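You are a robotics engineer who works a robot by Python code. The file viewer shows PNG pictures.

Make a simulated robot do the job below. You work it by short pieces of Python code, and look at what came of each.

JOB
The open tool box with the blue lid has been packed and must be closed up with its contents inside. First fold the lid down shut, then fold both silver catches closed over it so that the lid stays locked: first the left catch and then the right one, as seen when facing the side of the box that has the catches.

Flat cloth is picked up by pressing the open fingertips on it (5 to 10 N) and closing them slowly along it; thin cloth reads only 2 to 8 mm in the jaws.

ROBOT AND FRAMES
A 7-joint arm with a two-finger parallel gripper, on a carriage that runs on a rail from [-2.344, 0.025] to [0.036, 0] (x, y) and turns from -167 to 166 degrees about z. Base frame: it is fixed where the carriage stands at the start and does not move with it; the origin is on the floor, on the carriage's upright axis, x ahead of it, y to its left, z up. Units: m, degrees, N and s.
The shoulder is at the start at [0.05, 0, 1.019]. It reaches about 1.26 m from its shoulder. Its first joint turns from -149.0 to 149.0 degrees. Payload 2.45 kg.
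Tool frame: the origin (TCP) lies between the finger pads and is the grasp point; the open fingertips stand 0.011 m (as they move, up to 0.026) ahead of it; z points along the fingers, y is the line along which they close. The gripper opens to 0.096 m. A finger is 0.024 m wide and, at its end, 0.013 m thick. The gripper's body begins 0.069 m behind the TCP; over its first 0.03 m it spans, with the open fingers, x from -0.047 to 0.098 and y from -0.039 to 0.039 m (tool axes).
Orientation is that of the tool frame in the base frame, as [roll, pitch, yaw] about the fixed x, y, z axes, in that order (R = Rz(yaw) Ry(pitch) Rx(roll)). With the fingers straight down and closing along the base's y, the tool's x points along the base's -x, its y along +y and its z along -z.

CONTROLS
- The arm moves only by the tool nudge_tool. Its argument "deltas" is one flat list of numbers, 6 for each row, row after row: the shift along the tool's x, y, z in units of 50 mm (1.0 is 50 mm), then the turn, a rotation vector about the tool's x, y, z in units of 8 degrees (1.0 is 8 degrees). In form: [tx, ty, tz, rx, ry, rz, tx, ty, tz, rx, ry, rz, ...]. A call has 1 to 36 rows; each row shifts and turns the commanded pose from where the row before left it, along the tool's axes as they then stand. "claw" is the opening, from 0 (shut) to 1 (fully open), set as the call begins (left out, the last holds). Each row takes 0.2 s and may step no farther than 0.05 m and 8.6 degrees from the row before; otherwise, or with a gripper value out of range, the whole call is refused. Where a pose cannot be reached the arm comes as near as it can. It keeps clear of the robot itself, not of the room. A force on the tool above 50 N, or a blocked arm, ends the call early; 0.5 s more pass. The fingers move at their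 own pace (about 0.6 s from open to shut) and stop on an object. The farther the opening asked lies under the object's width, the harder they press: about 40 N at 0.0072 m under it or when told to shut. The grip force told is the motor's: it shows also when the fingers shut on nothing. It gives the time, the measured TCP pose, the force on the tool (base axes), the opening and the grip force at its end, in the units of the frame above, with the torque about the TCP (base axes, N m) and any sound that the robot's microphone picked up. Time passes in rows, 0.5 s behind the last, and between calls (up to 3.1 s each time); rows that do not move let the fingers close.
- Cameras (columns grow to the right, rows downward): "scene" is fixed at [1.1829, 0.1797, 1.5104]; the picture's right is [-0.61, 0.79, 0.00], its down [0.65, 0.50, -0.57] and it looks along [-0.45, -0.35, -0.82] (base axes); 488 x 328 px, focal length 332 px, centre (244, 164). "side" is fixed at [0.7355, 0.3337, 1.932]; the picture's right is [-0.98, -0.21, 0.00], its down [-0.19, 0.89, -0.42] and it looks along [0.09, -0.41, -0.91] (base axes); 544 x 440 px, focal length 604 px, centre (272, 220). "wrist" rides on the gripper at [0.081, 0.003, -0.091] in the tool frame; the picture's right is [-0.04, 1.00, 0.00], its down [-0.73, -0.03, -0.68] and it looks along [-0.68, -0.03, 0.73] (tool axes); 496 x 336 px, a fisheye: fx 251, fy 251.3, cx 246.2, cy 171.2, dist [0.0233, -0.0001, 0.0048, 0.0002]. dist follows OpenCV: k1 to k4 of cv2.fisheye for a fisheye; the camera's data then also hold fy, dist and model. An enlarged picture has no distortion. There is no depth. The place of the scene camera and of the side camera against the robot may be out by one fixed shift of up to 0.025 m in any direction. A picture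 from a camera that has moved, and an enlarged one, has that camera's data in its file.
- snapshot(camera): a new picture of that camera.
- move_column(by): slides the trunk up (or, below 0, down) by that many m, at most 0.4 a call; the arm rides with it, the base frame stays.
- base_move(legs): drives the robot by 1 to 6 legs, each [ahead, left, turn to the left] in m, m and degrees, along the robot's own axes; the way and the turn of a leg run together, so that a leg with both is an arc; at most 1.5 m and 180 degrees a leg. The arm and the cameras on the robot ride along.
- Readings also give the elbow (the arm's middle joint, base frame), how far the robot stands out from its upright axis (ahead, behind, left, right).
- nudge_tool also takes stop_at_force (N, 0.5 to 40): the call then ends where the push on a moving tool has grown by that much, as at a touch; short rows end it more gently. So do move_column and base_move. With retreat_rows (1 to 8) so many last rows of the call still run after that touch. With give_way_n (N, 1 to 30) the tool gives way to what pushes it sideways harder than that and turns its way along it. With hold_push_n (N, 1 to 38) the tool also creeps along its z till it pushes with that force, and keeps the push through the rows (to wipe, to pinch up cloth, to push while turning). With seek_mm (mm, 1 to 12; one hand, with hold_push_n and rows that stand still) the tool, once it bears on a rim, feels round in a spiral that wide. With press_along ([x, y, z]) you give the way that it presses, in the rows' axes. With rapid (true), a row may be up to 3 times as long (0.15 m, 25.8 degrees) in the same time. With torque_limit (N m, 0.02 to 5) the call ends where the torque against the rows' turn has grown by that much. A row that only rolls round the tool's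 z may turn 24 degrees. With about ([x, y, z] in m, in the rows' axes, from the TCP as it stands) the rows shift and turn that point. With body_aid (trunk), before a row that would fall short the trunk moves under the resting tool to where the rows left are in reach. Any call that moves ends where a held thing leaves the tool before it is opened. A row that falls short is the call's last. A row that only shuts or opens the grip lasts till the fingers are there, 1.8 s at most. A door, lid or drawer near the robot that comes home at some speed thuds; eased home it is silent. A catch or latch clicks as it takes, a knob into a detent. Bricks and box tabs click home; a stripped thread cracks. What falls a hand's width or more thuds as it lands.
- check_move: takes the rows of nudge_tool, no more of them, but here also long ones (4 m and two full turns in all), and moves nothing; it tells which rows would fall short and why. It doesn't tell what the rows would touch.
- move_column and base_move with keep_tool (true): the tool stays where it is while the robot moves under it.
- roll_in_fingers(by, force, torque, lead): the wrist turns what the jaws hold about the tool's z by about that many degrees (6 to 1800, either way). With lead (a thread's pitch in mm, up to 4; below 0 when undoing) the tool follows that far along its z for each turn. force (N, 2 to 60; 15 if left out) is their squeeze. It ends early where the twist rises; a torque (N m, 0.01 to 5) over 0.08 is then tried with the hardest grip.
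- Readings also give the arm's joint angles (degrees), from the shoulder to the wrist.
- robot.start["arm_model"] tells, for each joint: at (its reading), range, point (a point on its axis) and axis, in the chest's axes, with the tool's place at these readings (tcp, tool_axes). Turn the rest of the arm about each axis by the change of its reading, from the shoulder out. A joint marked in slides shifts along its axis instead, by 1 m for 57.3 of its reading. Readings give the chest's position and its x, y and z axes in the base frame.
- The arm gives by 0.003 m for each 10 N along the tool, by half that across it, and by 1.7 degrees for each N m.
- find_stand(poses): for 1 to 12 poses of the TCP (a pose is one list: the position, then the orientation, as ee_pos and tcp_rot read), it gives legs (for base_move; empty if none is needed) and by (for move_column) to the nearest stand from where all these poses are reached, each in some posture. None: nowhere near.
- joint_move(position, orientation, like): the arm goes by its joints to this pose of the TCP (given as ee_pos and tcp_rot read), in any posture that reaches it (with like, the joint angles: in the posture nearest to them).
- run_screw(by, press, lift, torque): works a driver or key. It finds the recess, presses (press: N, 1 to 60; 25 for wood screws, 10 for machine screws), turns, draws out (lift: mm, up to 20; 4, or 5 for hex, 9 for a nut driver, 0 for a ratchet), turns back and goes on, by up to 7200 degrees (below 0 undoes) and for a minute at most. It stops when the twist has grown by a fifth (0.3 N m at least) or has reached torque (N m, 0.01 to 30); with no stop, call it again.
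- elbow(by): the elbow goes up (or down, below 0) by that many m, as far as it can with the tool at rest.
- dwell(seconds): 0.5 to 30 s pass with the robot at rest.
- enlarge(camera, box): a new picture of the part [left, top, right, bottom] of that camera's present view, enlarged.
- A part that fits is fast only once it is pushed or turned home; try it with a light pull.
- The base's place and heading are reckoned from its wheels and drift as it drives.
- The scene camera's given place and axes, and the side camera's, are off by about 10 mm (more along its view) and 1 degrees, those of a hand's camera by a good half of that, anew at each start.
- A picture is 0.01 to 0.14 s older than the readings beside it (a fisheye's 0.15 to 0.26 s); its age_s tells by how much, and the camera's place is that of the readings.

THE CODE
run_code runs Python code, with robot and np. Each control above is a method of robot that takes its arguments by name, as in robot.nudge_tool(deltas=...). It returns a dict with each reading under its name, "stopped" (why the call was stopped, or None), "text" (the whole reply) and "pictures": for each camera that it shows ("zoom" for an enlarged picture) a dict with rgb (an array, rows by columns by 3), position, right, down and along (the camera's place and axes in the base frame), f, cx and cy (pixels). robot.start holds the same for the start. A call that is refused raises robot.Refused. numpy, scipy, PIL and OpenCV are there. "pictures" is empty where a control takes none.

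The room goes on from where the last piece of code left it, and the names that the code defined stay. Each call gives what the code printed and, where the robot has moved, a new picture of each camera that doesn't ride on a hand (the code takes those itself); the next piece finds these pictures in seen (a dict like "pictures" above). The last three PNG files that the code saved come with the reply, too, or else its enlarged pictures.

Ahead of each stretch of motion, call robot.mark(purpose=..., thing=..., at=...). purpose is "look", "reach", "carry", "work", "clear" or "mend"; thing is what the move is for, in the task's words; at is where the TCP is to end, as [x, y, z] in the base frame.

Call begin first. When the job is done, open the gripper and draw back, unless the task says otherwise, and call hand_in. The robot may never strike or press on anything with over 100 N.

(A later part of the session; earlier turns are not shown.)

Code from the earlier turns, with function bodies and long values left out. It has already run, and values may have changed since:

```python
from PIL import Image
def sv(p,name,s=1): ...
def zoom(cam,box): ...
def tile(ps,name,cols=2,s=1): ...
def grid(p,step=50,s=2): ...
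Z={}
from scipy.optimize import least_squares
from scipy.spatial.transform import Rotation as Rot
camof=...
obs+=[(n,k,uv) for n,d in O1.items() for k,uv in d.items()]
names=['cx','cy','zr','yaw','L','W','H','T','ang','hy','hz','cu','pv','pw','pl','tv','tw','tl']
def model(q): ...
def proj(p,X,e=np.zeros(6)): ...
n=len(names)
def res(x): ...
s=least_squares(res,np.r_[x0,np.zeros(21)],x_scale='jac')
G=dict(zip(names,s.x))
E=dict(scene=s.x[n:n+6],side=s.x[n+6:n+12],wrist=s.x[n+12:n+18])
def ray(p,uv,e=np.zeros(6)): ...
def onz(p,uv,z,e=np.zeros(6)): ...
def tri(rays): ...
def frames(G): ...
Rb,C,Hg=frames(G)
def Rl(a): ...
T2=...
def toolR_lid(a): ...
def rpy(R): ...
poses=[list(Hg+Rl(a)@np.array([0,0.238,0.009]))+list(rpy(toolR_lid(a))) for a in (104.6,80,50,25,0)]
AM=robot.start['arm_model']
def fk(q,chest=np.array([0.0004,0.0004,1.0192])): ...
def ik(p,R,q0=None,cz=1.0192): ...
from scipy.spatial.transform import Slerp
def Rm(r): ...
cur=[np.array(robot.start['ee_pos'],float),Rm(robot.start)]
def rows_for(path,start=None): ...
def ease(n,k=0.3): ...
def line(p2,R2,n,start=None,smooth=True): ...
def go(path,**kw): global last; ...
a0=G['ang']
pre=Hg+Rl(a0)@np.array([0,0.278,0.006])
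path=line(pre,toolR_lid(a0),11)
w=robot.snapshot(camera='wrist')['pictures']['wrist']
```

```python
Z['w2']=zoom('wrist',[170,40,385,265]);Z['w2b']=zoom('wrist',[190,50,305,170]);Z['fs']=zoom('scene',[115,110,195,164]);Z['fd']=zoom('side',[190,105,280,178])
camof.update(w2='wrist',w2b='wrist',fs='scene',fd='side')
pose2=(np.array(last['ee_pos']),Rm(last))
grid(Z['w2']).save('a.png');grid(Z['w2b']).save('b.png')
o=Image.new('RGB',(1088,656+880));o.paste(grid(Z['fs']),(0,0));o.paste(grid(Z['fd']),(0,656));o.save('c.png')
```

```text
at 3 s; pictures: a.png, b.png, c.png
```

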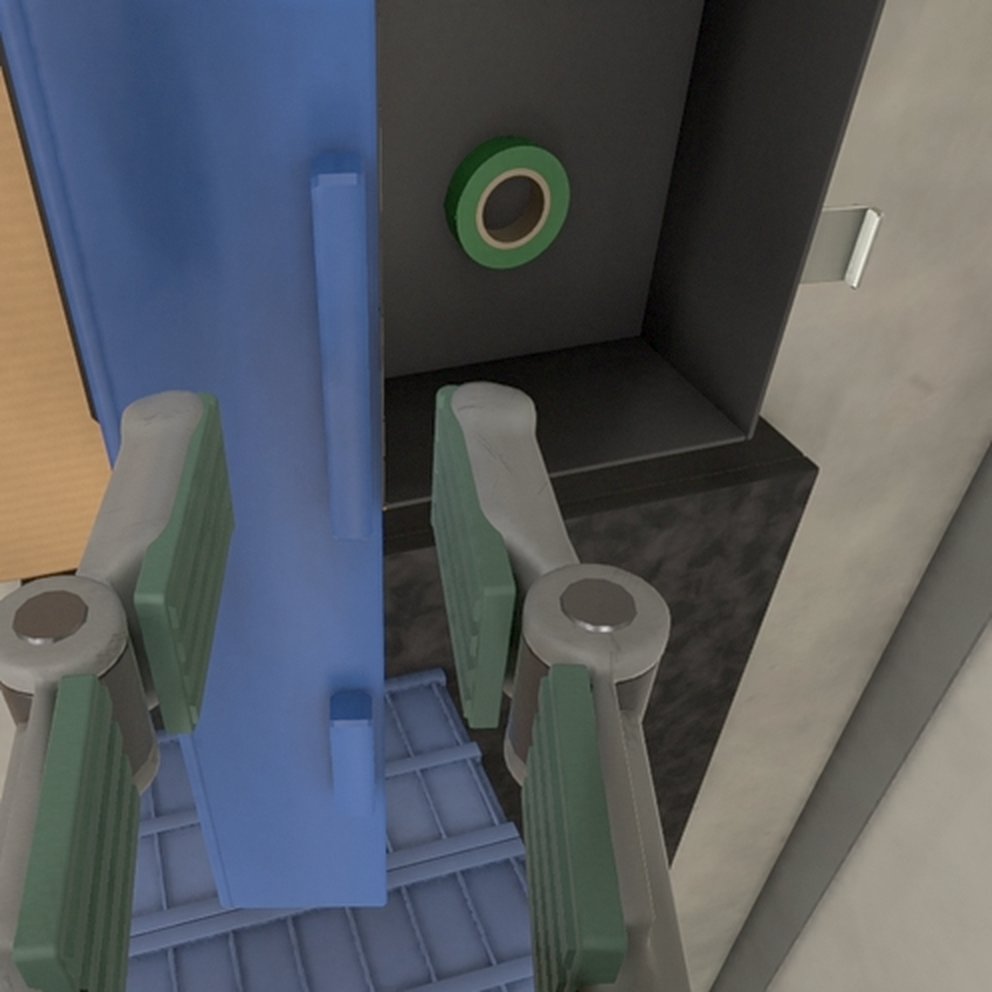

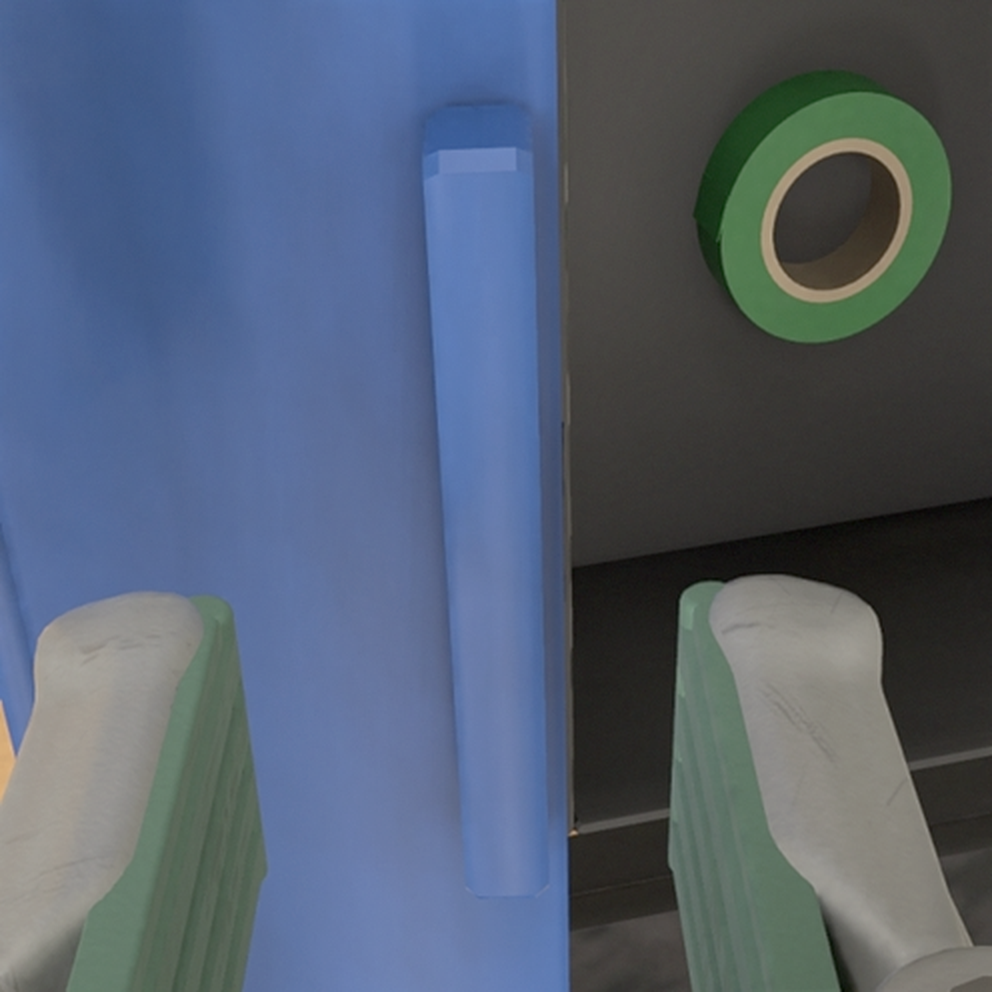

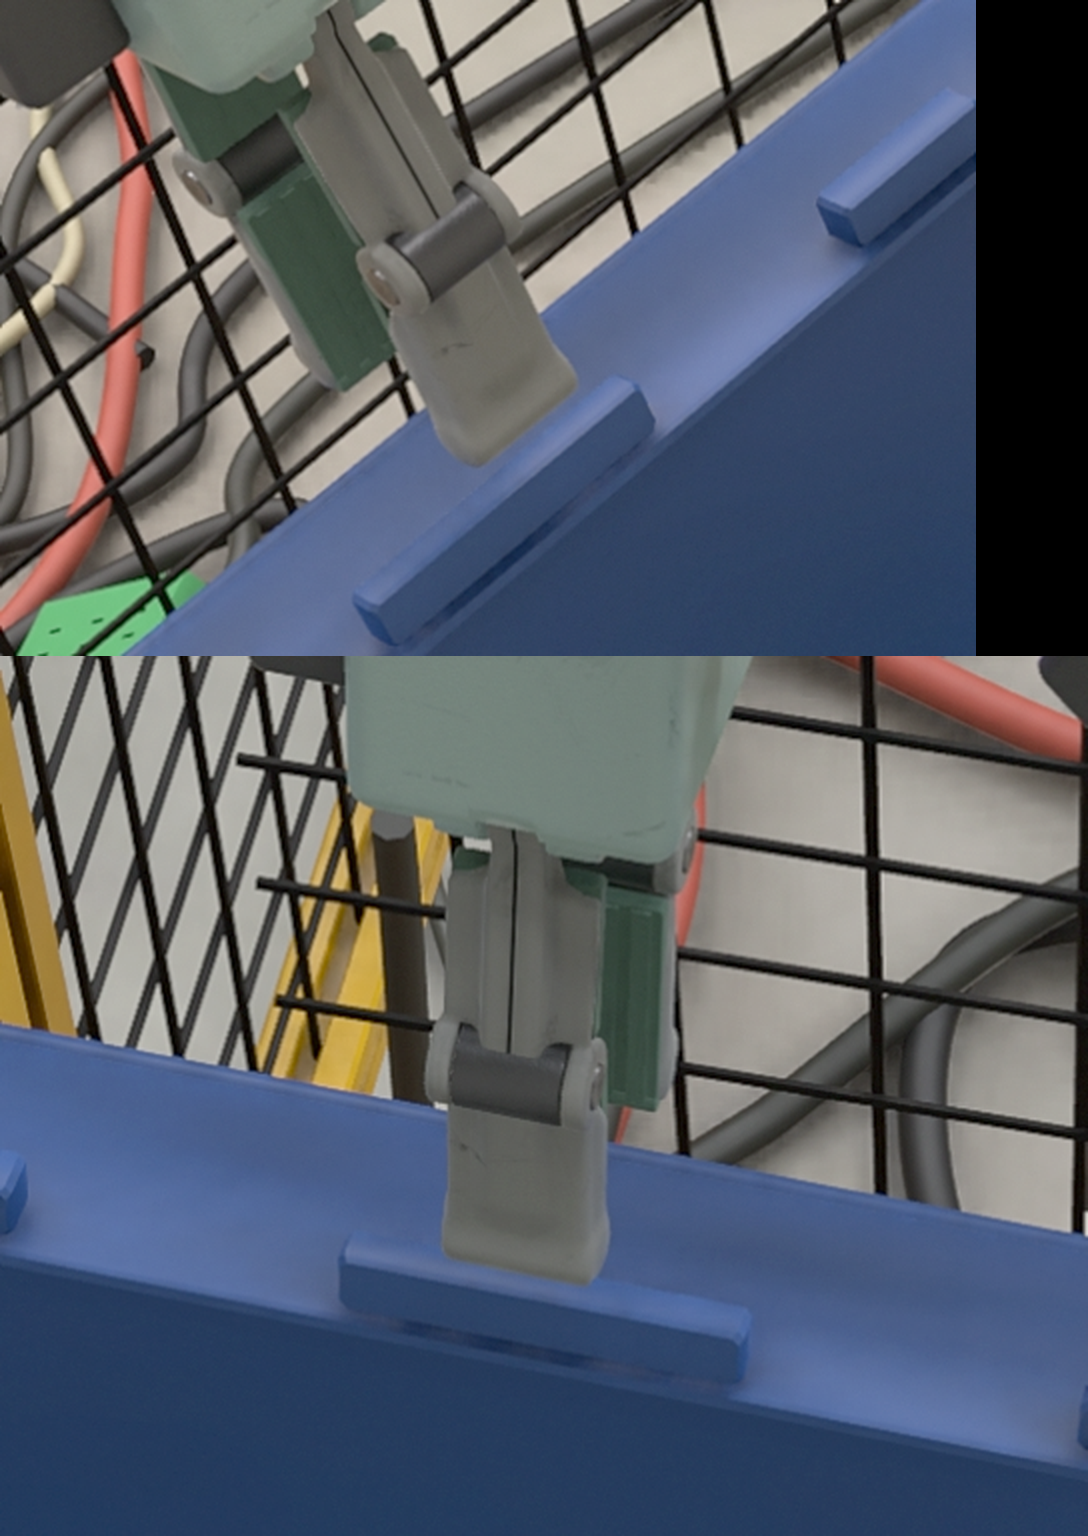

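```python
O3={'fA':dict(w2b=(226,598),fd=(657,454)),'fB':dict(w2b=(268,870),fs=(343,391)),'fC':dict(w2b=(682,586)),'fD':dict(w2b=(668,860)),
'kA':dict(w2=(598,603),fd=(597,424)),'kB':dict(w2=(50,614)),'kC':dict(fs=(381,284)),'kD':dict(fs=(194,186)),
'tabR':dict(w2b=(478,160),tw=(488,613),ts=(594,174),td=(744,427)),'tabL':dict(w2b=(505,897),tw=(537,869),ts=(327,396),td=(344,349)),
'tabRb':dict(w2b=(478,104),tw=(512,557)),
'LFL':dict(w2=(386,905)),'LTL':dict(w2=(222,907)),'FL':dict(w2=(753,439)),'tL1':dict(w2=(853,288)),'tL2':dict(w2=(876,212))}
obs2=obs+[(n_,k,(uv[0]/2,uv[1]/2)) for n_,d in O3.items() for k,uv in d.items()]
ex_names=['tabu','tabr','tabw','tabrb','fx','fy','fz','kx','ky','kz']; ex0=[0.0345,0.224,0.006,0.213,0.011,0.0155,0.024,0.015,0.025,-0.015]
def eW(p,e):
    A=np.array([p['right'],p['down'],p['along']]).T
    return np.r_[A@e[:3],A@e[3:]]
def model2(x):
    P=model(x[:n]); g=dict(zip(names,x[:n])); e=dict(zip(ex_names,x[n+21:]))
    Rb_,C_,H_=frames(g); R=Rb_@Rot.from_euler('x',g['ang'],degrees=True).as_matrix()
    P['tabR']=H_+R@[-e['tabu'],e['tabr'],e['tabw']];P['tabL']=H_+R@[e['tabu'],e['tabr'],e['tabw']];P['tabRb']=H_+R@[-e['tabu']-0.0007,e['tabrb'],e['tabw']]
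    t=lambda v:pose2[0]+pose2[1]@np.array(v)
    for k,sx,sy in (('A',1,-1),('B',-1,-1),('C',1,1),('D',-1,1)): P['f'+k]=t([sx*e['fx'],sy*e['fy'],e['fz']])
    for k,sx,sy in (('A',1,1),('B',1,-1),('C',-1,1),('D',-1,-1)): P['k'+k]=t([sx*e['kx'],sy*e['ky'],e['kz']])
    return P
def res2(x):
    P=model2(x); E=dict(scene=x[n:n+6],side=x[n+6:n+12],wrist=x[n+12:n+18]); sh=x[n+18:n+21]
    r=[]
    for nm,k,uv in obs2:
        e=E[camof[k]]
        if camof[k]=='wrist': e=eW(Z[k],e)
        r+=list((proj(Z[k],P[nm],e)-uv)/(1.0 if k in('s1','s2','d1','d2','w1','w2') else 2.0))
    for c in ('scene','side'): r+=list((E[c][:3]-sh)/0.008)+list(E[c][3:]/np.radians(0.7))
    r+=list(E['wrist'][:3]/0.004)+list(E['wrist'][3:]/np.radians(0.5))+list(sh/0.012)
    return np.array(r)
s2=least_squares(res2,np.r_[s.x[:n],np.zeros(21),ex0],x_scale='jac',loss='soft_l1')
sd=np.sqrt(np.diag(np.linalg.inv(s2.jac.T@s2.jac)))
for a,b,c in list(zip(names,s2.x,sd))+list(zip(ex_names,s2.x[n+21:],sd[n+21:])): print(a,round(b,4),round(c,4))
print(np.round(s2.x[n:n+21],4), np.sqrt(np.mean(s2.fun**2)))
for i,(nm,k,uv) in enumerate(obs2):
    if np.abs(s2.fun[2*i:2*i+2]).max()>1.5: print(nm,k,np.round(s2.fun[2*i:2*i+2],1))
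G=dict(zip(names,s2.x)); X=dict(zip(ex_names,s2.x[n+21:])); E=dict(scene=s2.x[n:n+6],side=s2.x[n+6:n+12],wrist=s2.x[n+12:n+18])
Rb,C,Hg=frames(G); P=model2(s2.x)
for k in ('tabR','tabL','tabRb'): print(k,np.round(P[k],4),np.round(pose2[1].T@(P[k]-pose2[0]),4))
print(Hg)
```

```text
cx 0.9245 0.0007
cy -0.0986 0.0015
zr 0.6693 0.0033
yaw -0.6959 0.1746
L 0.3981 0.0011
W 0.2052 0.0008
H 0.123 0.0019
T 0.0536 0.0006
ang 104.6802 0.2528
hy 0.0047 0.0004
hz 0.0002 0.0006
cu 0.1119 0.0003
pv 0.007 0.0006
pw -0.0242 0.0017
pl 0.0197 0.0003
tv 0.0504 0.0005
tw -0.0184 0.0011
tl 0.0185 0.0003
tabu 0.0343 0.0003
tabr 0.223 0.0009
tabw 0.0058 0.0008
tabrb 0.2127 0.0011
fx 0.0121 0.0002
fy 0.0158 0.0002
fz 0.0284 0.0034
kx 0.0136 0.0005
ky 0.0284 0.0003
kz -0.0185 0.0034
[-0.0134 -0.0073 -0.0019  0.0183  0.0018  0.0014 -0.0177 -0.0033 -0.0007
 -0.0005 -0.0005 -0.0054  0.0021  0.0003  0.0021  0.0101  0.0049 -0.0075
 -0.0133 -0.0043 -0.0011] 0.6131163849834604
LFL s1 [-1.9  0.2]
LFR w1 [-0.4  2.2]
LTL w1 [ 2.  -0.8]
LTR w1 [-2.1  0.3]
tR1 zb [-1.6 -0.2]
FL w2 [-2.6  0.8]
tL2 w2 [-0.   1.7]
tabR [ 0.8881 -0.2675  0.8838] [0.0325 0.0022 0.0544]
tabL [ 0.9567 -0.2684  0.8838] [-0.036   0.0029  0.0545]
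tabRb [ 0.8875 -0.2649  0.8738] [0.0332 0.0022 0.0647]
[ 0.92316377 -0.20586028  0.66953206]
at 3 s; pictures: none, as the robot has not moved
```

```python
s3=least_squares(lambda x:np.r_[res2(x),(x[n+21+6]-0.0255)/0.0005],s2.x,x_scale='jac',loss='soft_l1')
G=dict(zip(names,s3.x)); X=dict(zip(ex_names,s3.x[n+21:])); E=dict(scene=s3.x[n:n+6],side=s3.x[n+6:n+12],wrist=s3.x[n+12:n+18])
Rb,C,Hg=frames(G); a0=G['ang']; print({k:round(v,4) for k,v in {**G,**X}.items()},Hg)
gl=np.array([0,X['tabrb']+0.002+0.0257,X['tabw']])
gp=Hg+Rl(a0)@gl; print(gp,pose2[1].T@(gp-pose2[0]))
robot.mark(purpose='reach',thing='blue lid',at=[float(x) for x in gp])
go(line(gp,toolR_lid(a0),5))
Z['w3']=zoom('wrist',[190,70,305,190]); grid(Z['w3']).save('a.png')
```

```text
{'cx': np.float64(0.9248), 'cy': np.float64(-0.0995), 'zr': np.float64(0.6718), 'yaw': np.float64(-0.7976), 'L': np.float64(0.3981), 'W': np.float64(0.2052), 'H': np.float64(0.1231), 'T': np.float64(0.0536), 'ang': np.float64(104.6516), 'hy': np.float64(0.0047), 'hz': np.float64(0.0003), 'cu': np.float64(0.1119), 'pv': np.float64(0.007), 'pw': np.float64(-0.0242), 'pl': np.float64(0.0197), 'tv': np.float64(0.0504), 'tw': np.float64(-0.0185), 'tl': np.float64(0.0185), 'tabu': np.float64(0.0342), 'tabr': np.float64(0.2231), 'tabw': np.float64(0.0057), 'tabrb': np.float64(0.2128), 'fx': np.float64(0.0121), 'fy': np.float64(0.0157), 'fz': np.float64(0.0256), 'kx': np.float64(0.0135), 'ky': np.float64(0.0283), 'kz': np.float64(-0.0212)} [ 0.92332279 -0.20675552  0.67203641]
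[ 0.92239917 -0.2730963   0.90325938] [-0.00182299  0.00252175  0.03430012]
time_s: 4.2
ee_pos: [0.9228, -0.2752, 0.9027]
tcp_rot: [165.2, -0.1, 178.8]
wrist_force: [-0.7, -0.5, -0.7]
moment: [-0.01, -0.01, 0.02]
opening: 0.0311
gripper_force: 0.0
joint angles: [20.7, 95.7, 13.6, 13.6, 14.1, -100.5, -17.5]
elbow: [0.8246, -0.2923, 1.1056]
joints allow a turn about the tool's z of: [190.0, -150.0]
trunk travel left (down, up): [-0.524, 0.186]
robot x, y, heading: [0.0001, -0.0055, 0.0]
stands out: [0.969, 2.555, 0.297, 0.384]
chest position: [0.0004, 0.0004, 1.0192]
chest axes: [[1.0, 0.0, 0.0], [0.0, 1.0, 0.0], [0.0, 0.0, 1.0]]
err [ 0.0004 -0.0021 -0.0006] [ 0.15  0.1  -0.4 ]
at 4 s; pictures: scene, side, a.png
```

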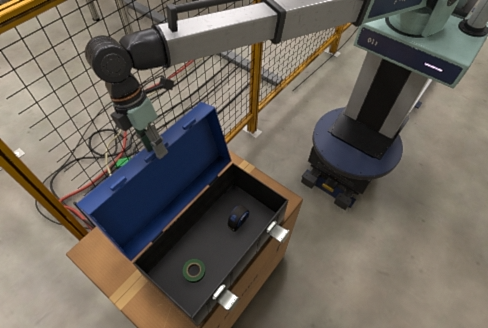

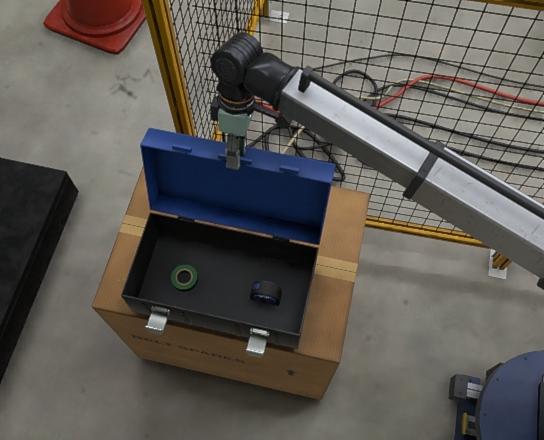

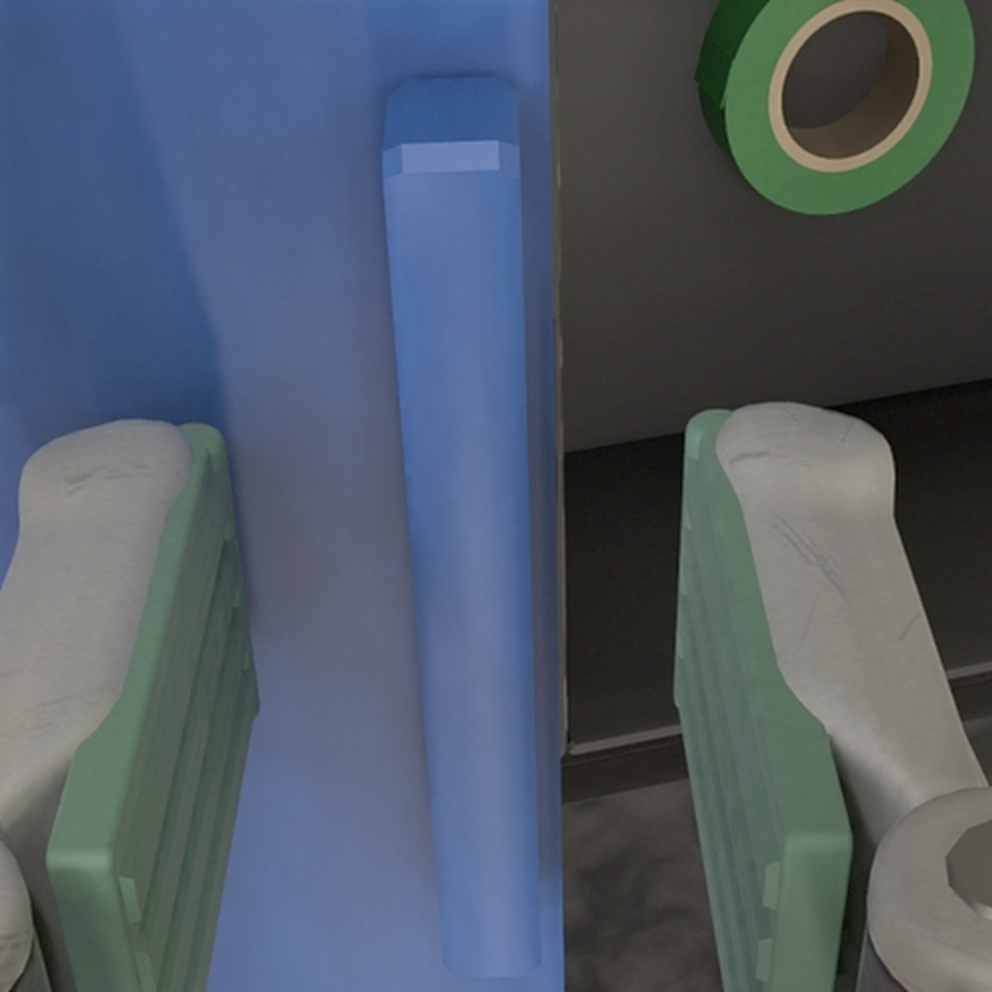

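```python
go([(cur[0].copy(),cur[1].copy())],claw=0.025)
Z['w4']=zoom('wrist',[190,70,305,190]); tile([Z['w4'],zoom('scene',[120,120,200,174])],'a.png')
```

```text
time_s: 5.7
ee_pos: [0.9231, -0.2745, 0.9029]
tcp_rot: [165.1, 0.0, 179.4]
wrist_force: [-0.3, 1.1, -0.8]
mean force: [0.02, 1.03, 0.14]
moment: [-0.01, -0.05, 0.0]
opening: 0.0082
gripper_force: 31.9
joint angles: [20.7, 95.7, 13.6, 13.6, 14.2, -100.7, -18.0]
elbow: [0.8246, -0.2923, 1.1056]
joints allow a turn about the tool's z of: [190.0, -150.0]
trunk travel left (down, up): [-0.524, 0.186]
robot x, y, heading: [0.0001, -0.0055, 0.0]
stands out: [0.969, 2.555, 0.297, 0.384]
chest position: [0.0004, 0.0005, 1.0192]
chest axes: [[1.0, 0.0, 0.0], [0.0, 1.0, -0.0001], [0.0, 0.0001, 1.0]]
err [ 0.0007 -0.0014 -0.0004] [ 0.25 -0.    0.2 ]
at 6 s; pictures: scene, side, a.png
```

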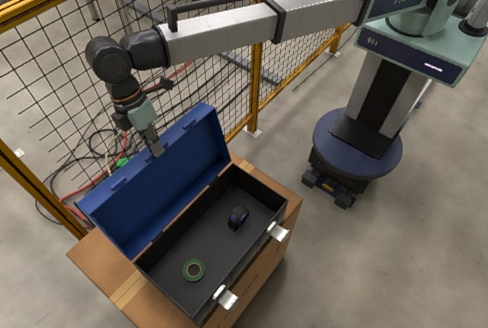

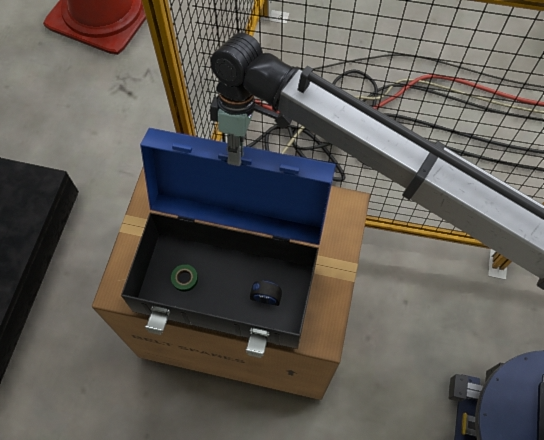

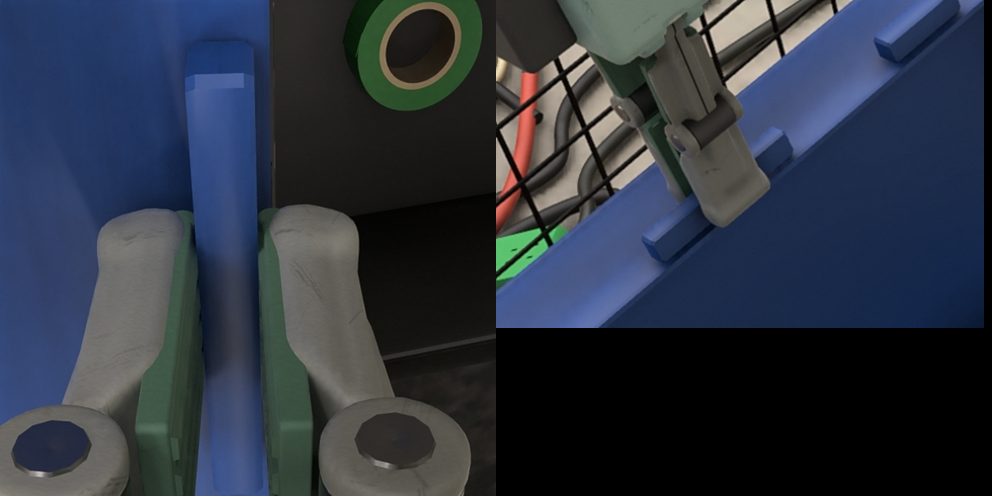

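```python
def arc(a1,a2,n,k=0.25): return [(Hg+Rl(a)@gl,toolR_lid(a)) for a in a1+(a2-a1)*ease(n,k)]
c=robot.check_move(deltas=rows_for(arc(a0,0,30)))['text']; print(c)
if 'every row' in c:
    robot.mark(purpose='work',thing='blue lid',at=[float(x) for x in Hg+Rl(0)@gl])
    go(arc(a0,50,15))
    Z['w5']=zoom('wrist',[190,70,305,190]); tile([Z['w5'],robot.snapshot(camera='wrist')['pictures']['wrist']],'a.png')
```

```text
every row is in reach
time_s: 9.3
ee_pos: [0.9249, -0.0571, 0.8617]
tcp_rot: [-139.9, -0.1, 179.3]
wrist_force: [-2.6, -5.0, -6.0]
moment: [-0.06, -0.01, 0.03]
opening: 0.0082
gripper_force: 31.8
joint angles: [-5.4, 90.6, 12.0, 12.0, -39.9, -94.3, 4.3]
elbow: [0.8261, 0.0762, 1.0254]
joints allow a turn about the tool's z of: [160.0, -170.0]
trunk travel left (down, up): [-0.524, 0.186]
robot x, y, heading: [0.0001, -0.0055, 0.0]
stands out: [0.972, 2.555, 0.296, 0.219]
chest position: [0.0008, 0.0001, 1.0192]
chest axes: [[1.0, -0.0001, -0.0004], [0.0001, 1.0, 0.0003], [0.0004, -0.0003, 1.0]]
err [-0.0005 -0.0005  0.0018] [-0.1  0.1  0.1]
at 9 s; pictures: scene, side, a.png
```

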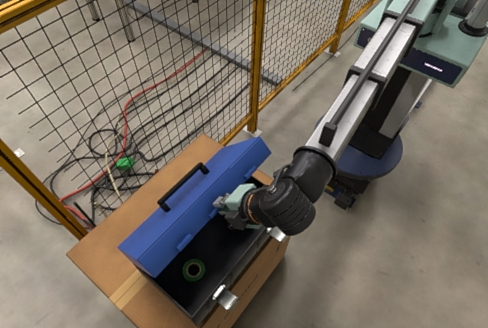

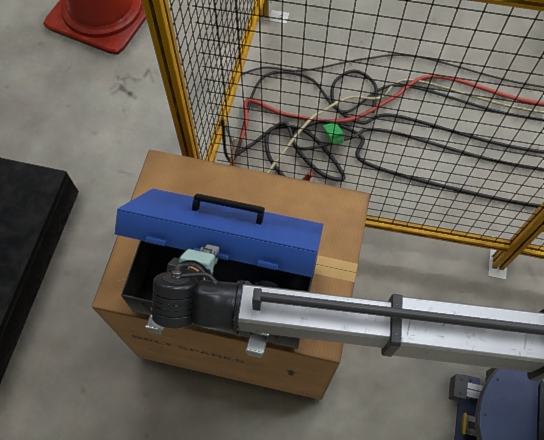

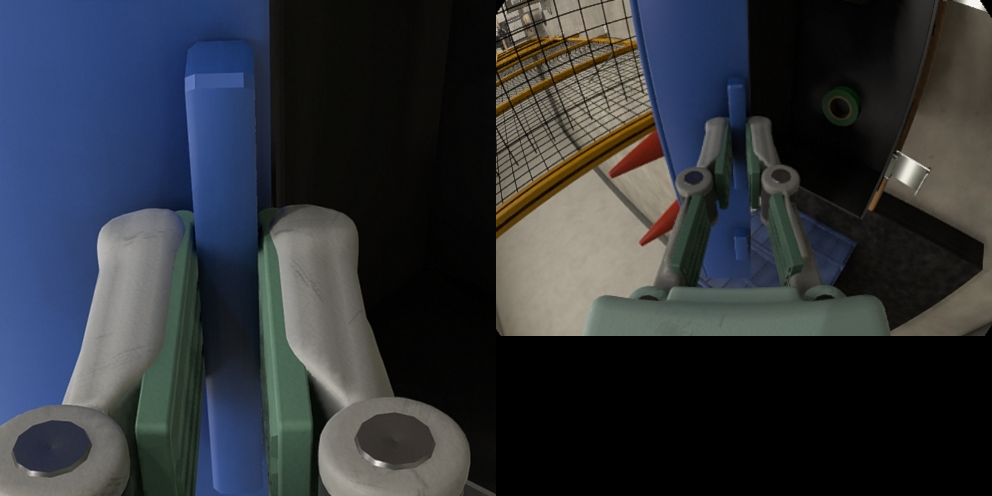

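```python
ts_=ease(14,0.3)
path=[(Hg+Rl(50-47*t)@(gl-np.array([0,0.0015*min(1,t*3),0])),toolR_lid(50-47*t)) for t in ts_]
gl=gl-np.array([0,0.0015,0])
go(path)
Z['w6']=zoom('wrist',[190,70,305,190]); w=robot.snapshot(camera='wrist')['pictures']['wrist']; sv(w,'a.png',2); grid(Z['w6']).save('b.png')
```

```text
time_s: 12.6
ee_pos: [0.9252, 0.0328, 0.6923]
tcp_rot: [-93.0, 0.1, 179.4]
wrist_force: [-2.1, 3.4, -1.5]
moment: [-0.06, -0.04, -0.02]
opening: 0.0082
gripper_force: 31.7
joint angles: [-15.8, 70.9, 14.5, 14.5, -81.7, -104.6, 20.6]
elbow: [0.839, 0.2225, 0.7355]
joints allow a turn about the tool's z of: [150.0, -190.0]
trunk travel left (down, up): [-0.524, 0.186]
robot x, y, heading: [0.0001, -0.0055, 0.0]
stands out: [0.976, 2.555, 0.297, 0.218]
chest position: [0.0004, 0.0006, 1.0192]
chest axes: [[1.0, 0.0001, 0.0], [-0.0001, 1.0, -0.0002], [0.0, 0.0002, 1.0]]
err [-0.0014  0.0012  0.0021] [-0.  -0.1  0.2]
at 13 s; pictures: scene, side, a.png, b.png
```

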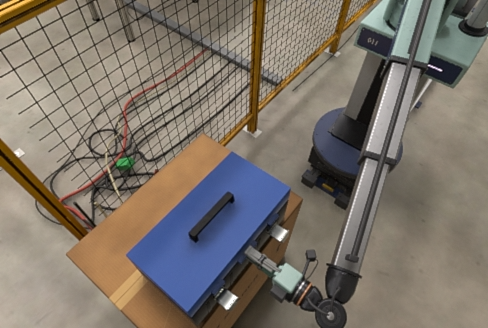

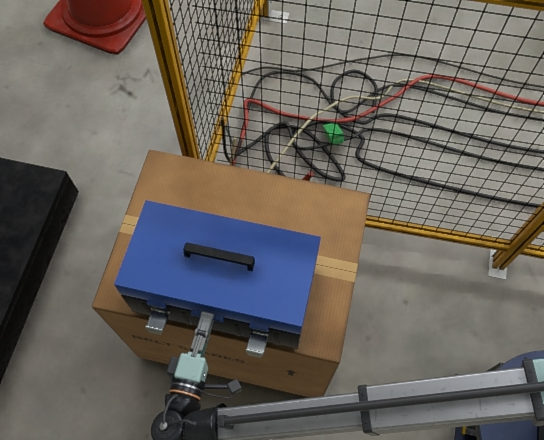

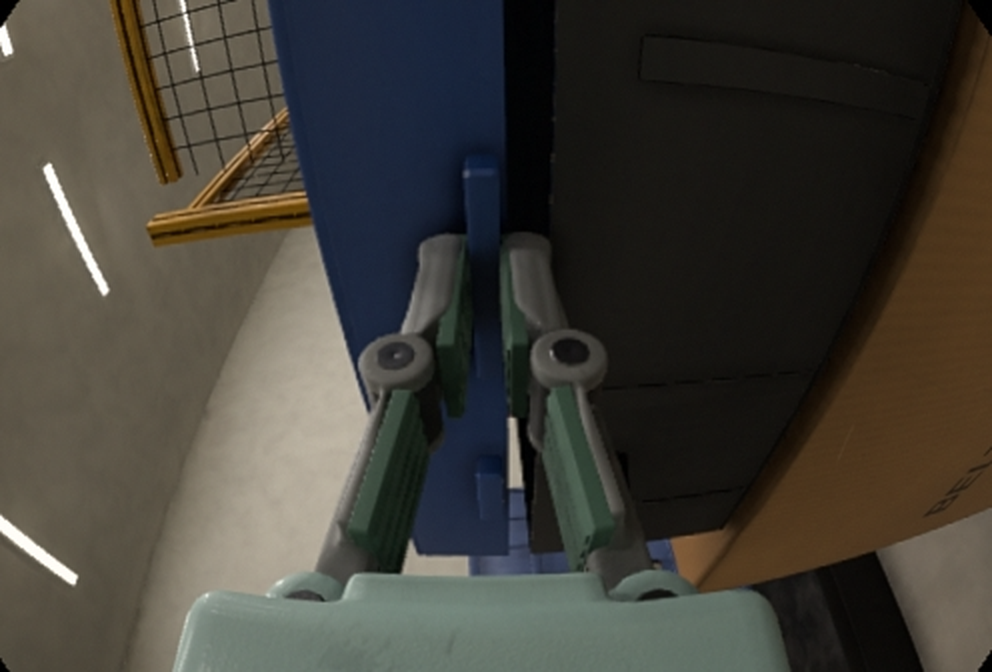

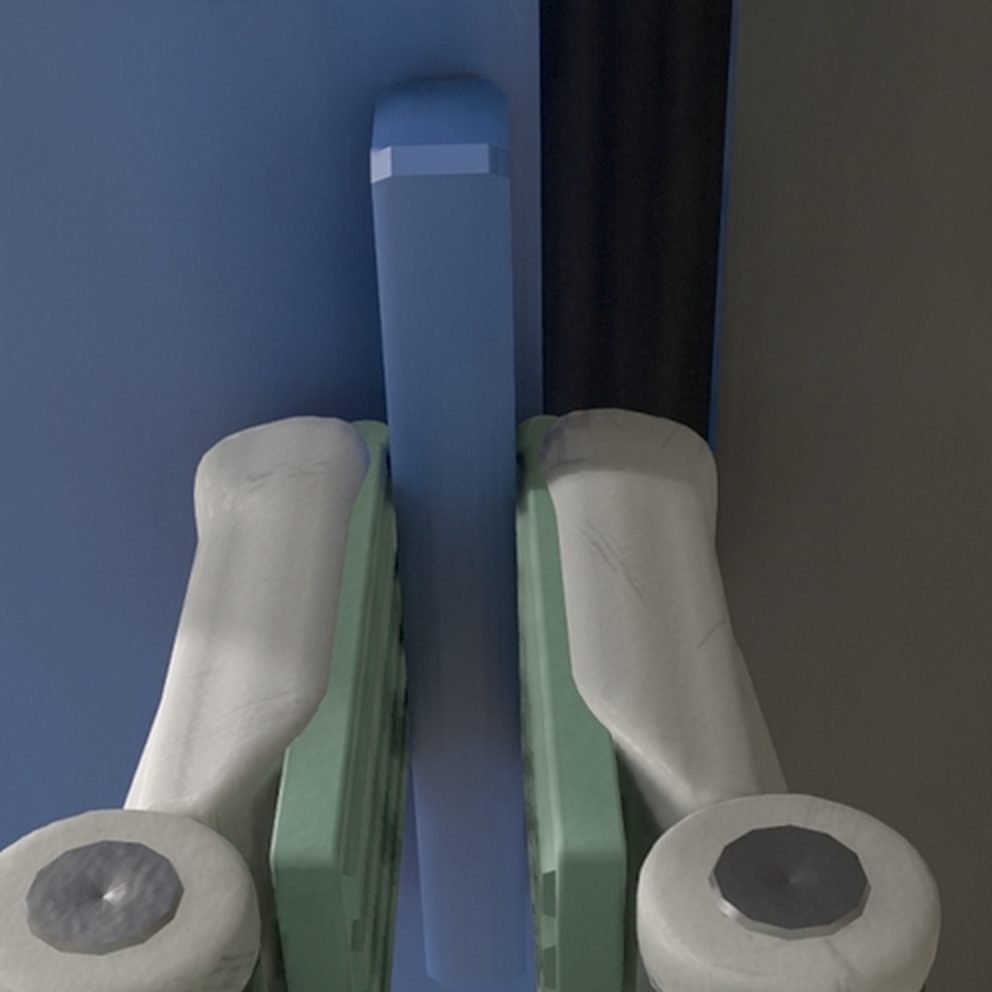

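```python
gl=gl+np.array([0,0.0006,0])
go(arc(3,-0.7,6,0.4),stop_at_force=6)
Z['w7']=zoom('wrist',[190,70,305,190]); w=robot.snapshot(camera='wrist')['pictures']['wrist']; sv(w,'a.png',2); grid(Z['w7']).save('b.png')
```

```text
time_s: 14.6
ee_pos: [0.9242, 0.0331, 0.6806]
tcp_rot: [-89.5, 0.1, 179.3]
wrist_force: [-4.4, 0.5, -2.7]
moment: [0.13, 0.05, 0.04]
opening: 0.0082
gripper_force: 31.7
joint angles: [-15.8, 69.6, 14.7, 14.7, -84.5, -105.7, 21.2]
elbow: [0.8384, 0.2235, 0.715]
joints allow a turn about the tool's z of: [150.0, -190.0]
trunk travel left (down, up): [-0.524, 0.186]
robot x, y, heading: [0.0001, -0.0055, 0.0]
stands out: [0.977, 2.555, 0.297, 0.219]
chest position: [0.0005, 0.0004, 1.0191]
chest axes: [[1.0, -0.0001, 0.0], [0.0001, 1.0, 0.0], [0.0, 0.0, 1.0]]
stopped in row 6: the force on the tool changed by as much as was asked; the commanded pose now lies on the row's line, as far along as the tool got
err [-0.0025  0.0002  0.0058] [ 0.2 -0.1  0.1]
at 15 s; pictures: scene, side, a.png, b.png
```

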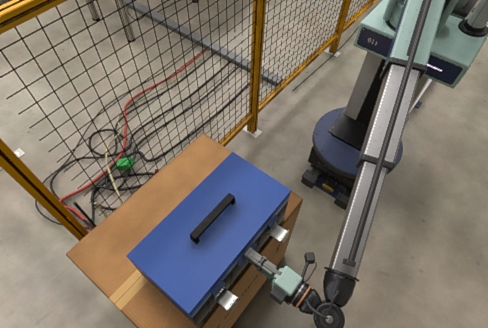

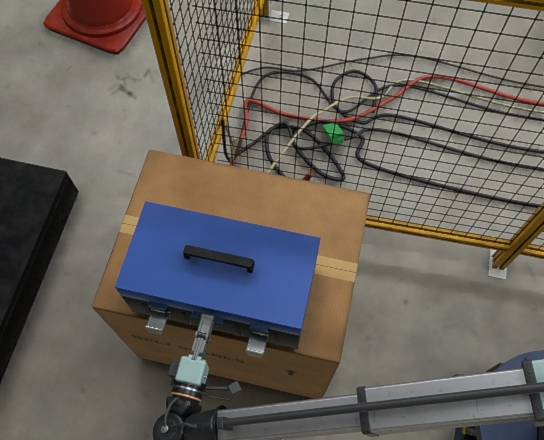

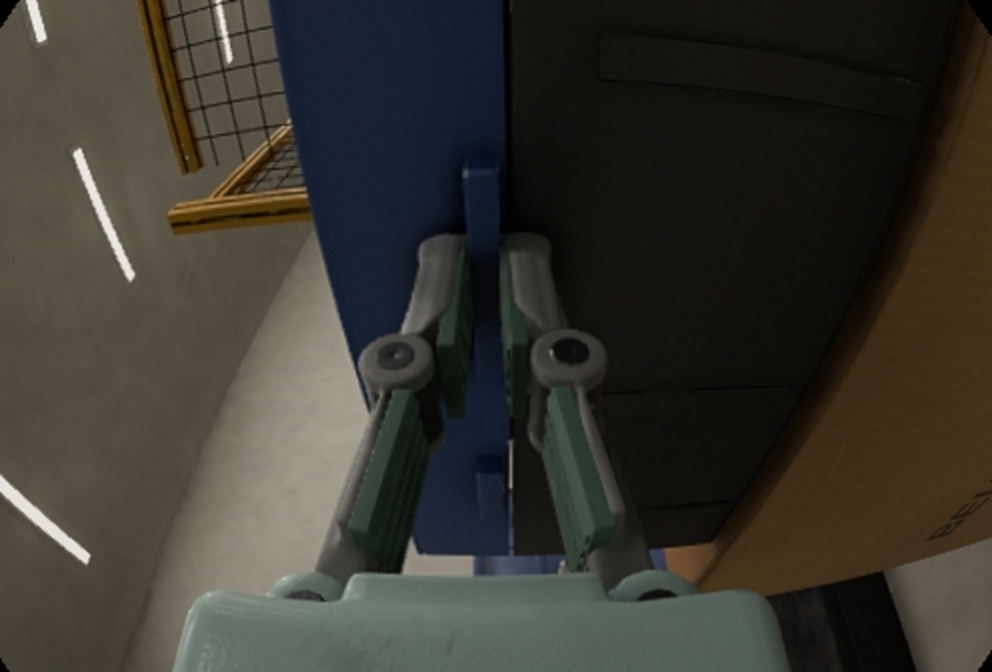

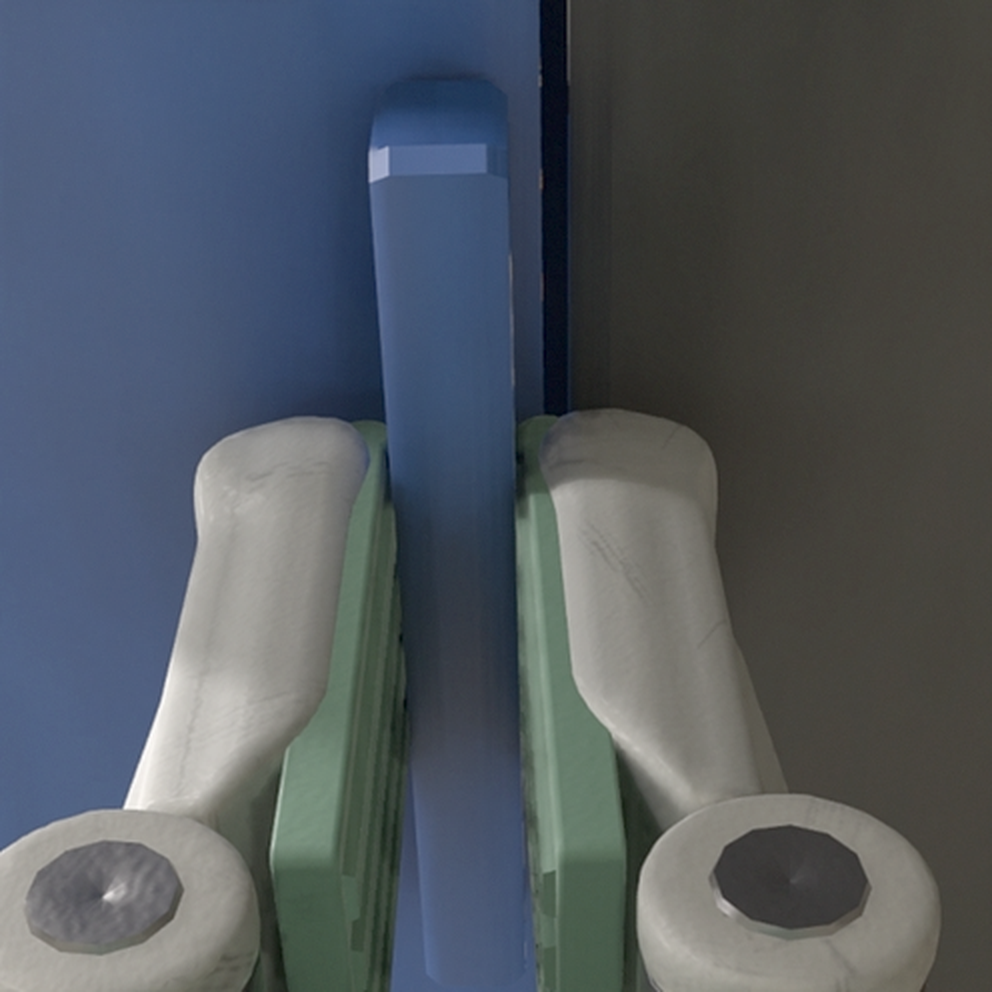

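```python
def boxc(Xw): 
    v=Rb.T@(Xw-C); v[1]-=G['W']/2; return v
def boxw(u,v,w): return C+Rb@np.array([u,v+G['W']/2,w])
def rr(k,uv): 
    e=E[camof[k]]
    return ray(Z[k],uv,eW(Z[k],e) if camof[k]=='wrist' else e)
for nm,d in {'lipL1':dict(zc=(226,353),za=(247,281)),'lipL2':dict(zc=(312,371),za=(293,228)),'lipR1':dict(zd=(156,339),zb=(261,228)),'lipR2':dict(zd=(245,357),zb=(298,178))}.items():
    Xw,e=tri([rr(k,uv) for k,uv in d.items()]); print(nm,np.round(boxc(Xw),4),e)
tgt=cur[0]+np.array([0,0.028,0])
robot.mark(purpose='clear',thing='blue lid',at=[float(x) for x in tgt])
hold=[(cur[0].copy(),cur[1].copy())]*4
go(hold+line(tgt,cur[1],3),claw=0.22)
w=robot.snapshot(camera='wrist')['pictures']['wrist']; sv(w,'a.png',2)
Z['w8']=zoom('wrist',[225,200,335,300]);camof['w8']='wrist'; grid(Z['w8']).save('b.png')
```

```text
lipL1 [ 0.127   0.0557 -0.0398] [0.0006, 0.0006]
lipL2 [ 0.0989  0.0559 -0.0423] [0.0007, 0.0007]
lipR1 [-0.0979  0.0565 -0.0358] [0.001, 0.001]
lipR2 [-0.1269  0.0566 -0.0323] [0.0009, 0.0009]
time_s: 17.2
ee_pos: [0.9266, 0.061, 0.6799]
tcp_rot: [-89.6, 0.3, 179.4]
wrist_force: [0.5, 0.0, -0.7]
moment: [0.02, 0.0, 0.0]
opening: 0.0206
gripper_force: 0.1
joint angles: [-17.5, 69.7, 15.0, 15.0, -83.9, -107.2, 21.5]
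elbow: [0.8425, 0.2492, 0.7144]
joints allow a turn about the tool's z of: [150.0, -190.0]
trunk travel left (down, up): [-0.524, 0.186]
robot x, y, heading: [0.0001, -0.0055, 0.0]
stands out: [0.978, 2.555, 0.314, 0.218]
chest position: [0.0004, 0.0004, 1.0192]
chest axes: [[1.0, 0.0, 0.0], [0.0, 1.0, 0.0], [0.0, 0.0, 1.0]]
err [ 0.0024 -0.0001 -0.0007] [ 0.1 -0.2  0.1]
at 17 s; pictures: scene, side, a.png, b.png
```

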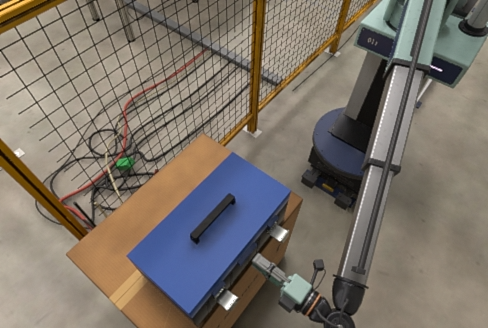

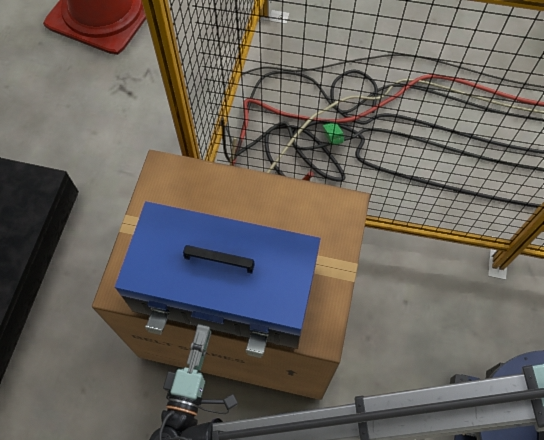

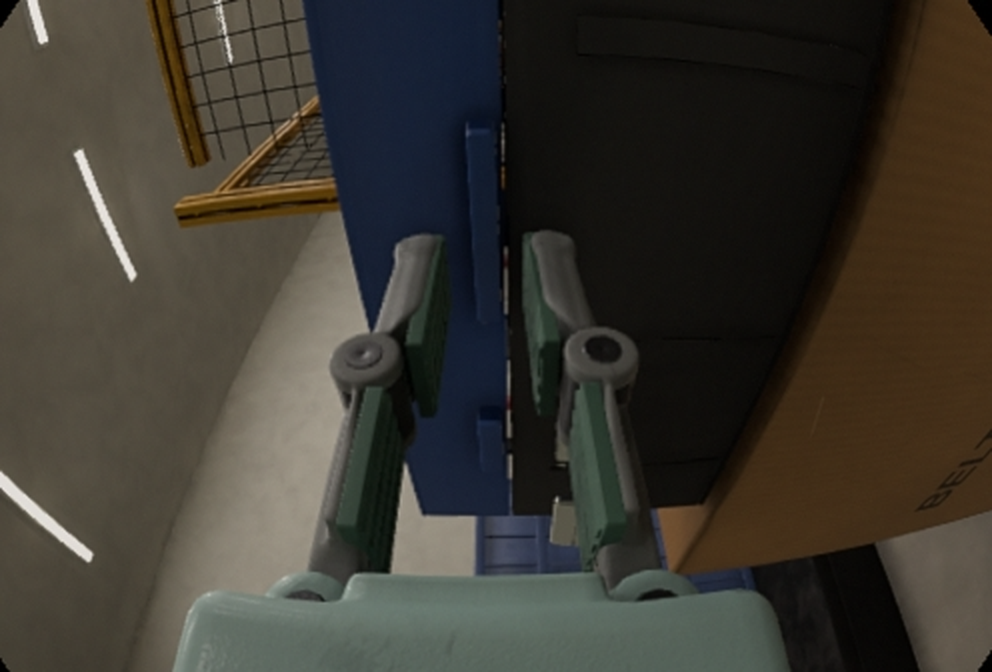

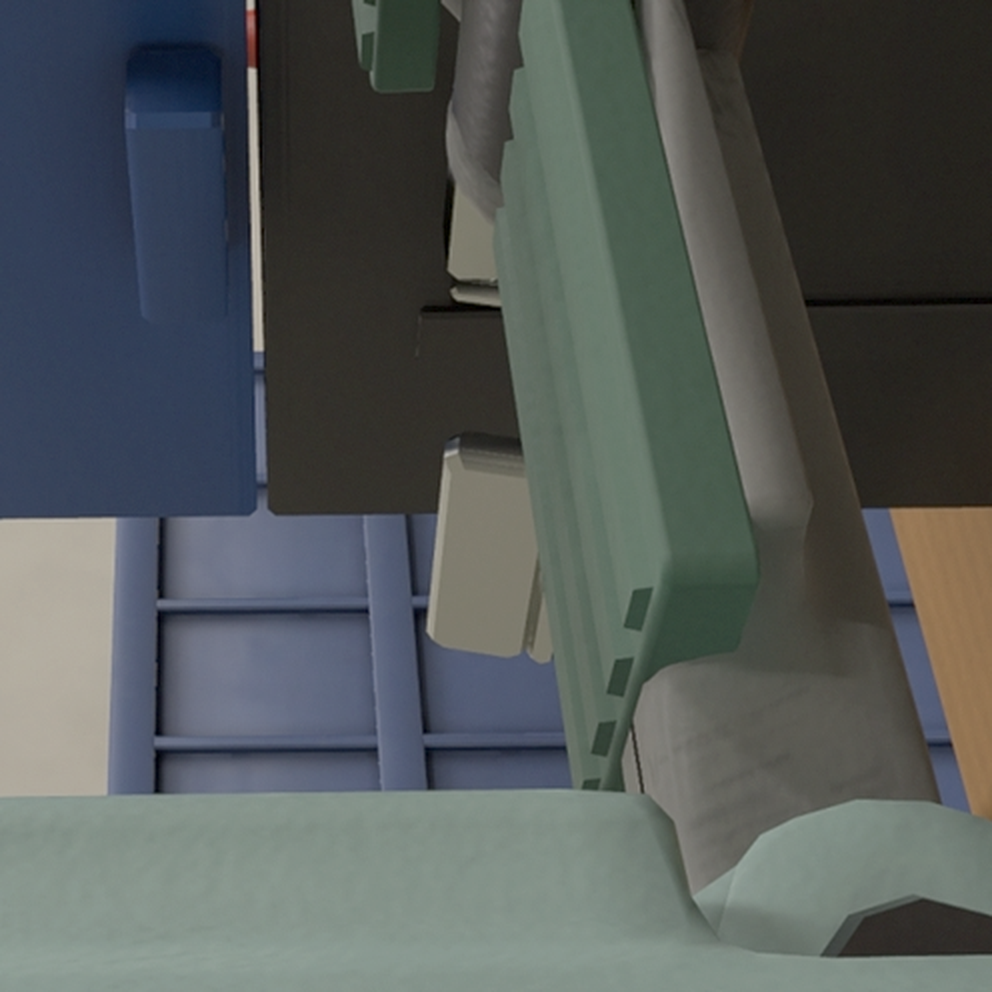

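```python
cur[:]=[np.array(last['ee_pos'],float),Rm(last)]
Rc=Rot.from_euler('z',25,degrees=True).as_matrix()@toolR_lid(0)
tipl=np.array([0.008,0,0.0255])   # leading part of the fingertips, tool frame
def tcp_for(u,v,w,R=None):
    R=Rc if R is None else R
    return boxw(u,v,w)-R@tipl
uL=G['cu']-0.004
def bez(pts,R2,n,start=None):
    p,R=start or cur; pts=[p]+list(pts); sl=Slerp([0,1],Rot.from_matrix([R,R2])); out=[]
    for t in ease(n):
        q=[np.array(a) for a in pts]
        while len(q)>1: q=[a+(b-a)*t for a,b in zip(q[:-1],q[1:])]
        out.append((q[0],sl(min(t,1)).as_matrix()))
    return out
tgt=tcp_for(uL,0.036,-0.068)
path=bez([cur[0]+np.array([0.02,0,-0.075]),tgt+np.array([-0.06,0,-0.004])],Rc,1) 
path=bez([cur[0]+np.array([0.02,0,-0.075]),tgt+np.array([-0.06,0,-0.004]),tgt],Rc,9)
for p,R in path: print(np.round(boxc(p+R@tipl),3))
print(np.round(ik(tgt,Rc,last['joint angles']),1))
c=robot.check_move(deltas=rows_for(path+line(tcp_for(uL,0.012,-0.002),Rc,3,start=path[-1])))['text'];print(c)
if 'every row' in c:
    robot.mark(purpose='reach',thing='left catch',at=[float(x) for x in tgt])
    go(path,claw=0)
    w=robot.snapshot(camera='wrist')['pictures']['wrist']; sv(w,'a.png',2)
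    Z['w9']=zoom('wrist',[120,60,280,200]);camof['w9']='wrist'; grid(Z['w9']).save('b.png')
```

```text
[-0.005  0.032 -0.002]
[ 0.003  0.032 -0.02 ]
[ 0.014  0.032 -0.041]
[ 0.027  0.033 -0.055]
[ 0.043  0.034 -0.063]
[ 0.061  0.035 -0.068]
[ 0.082  0.035 -0.069]
[ 0.099  0.036 -0.068]
[ 0.108  0.036 -0.068]
[-16.3  65.9  16.   16.  -93.2 -82.8  24.3]
every row is in reach
time_s: 19.4
ee_pos: [1.0305, 0.0618, 0.604]
tcp_rot: [-90.4, -0.2, -156.3]
wrist_force: [0.5, 0.7, -0.1]
moment: [-0.02, 0.01, -0.02]
opening: 0.0
gripper_force: 32.0
joint angles: [-16.3, 66.0, 16.0, 16.0, -92.7, -83.1, 23.9]
elbow: [0.855, 0.2342, 0.6459]
joints allow a turn about the tool's z of: [140.0, -190.0]
trunk travel left (down, up): [-0.524, 0.186]
robot x, y, heading: [0.0001, -0.0055, 0.0]
stands out: [1.052, 2.555, 0.314, 0.218]
chest position: [0.0004, 0.0004, 1.0192]
chest axes: [[1.0, 0.0, 0.0], [0.0, 1.0, 0.0], [0.0, 0.0, 1.0]]
err [-0.0009 -0.0023  0.0002] [ 0.28  0.35 -0.5 ]
at 19 s; pictures: scene, side, a.png, b.png
```

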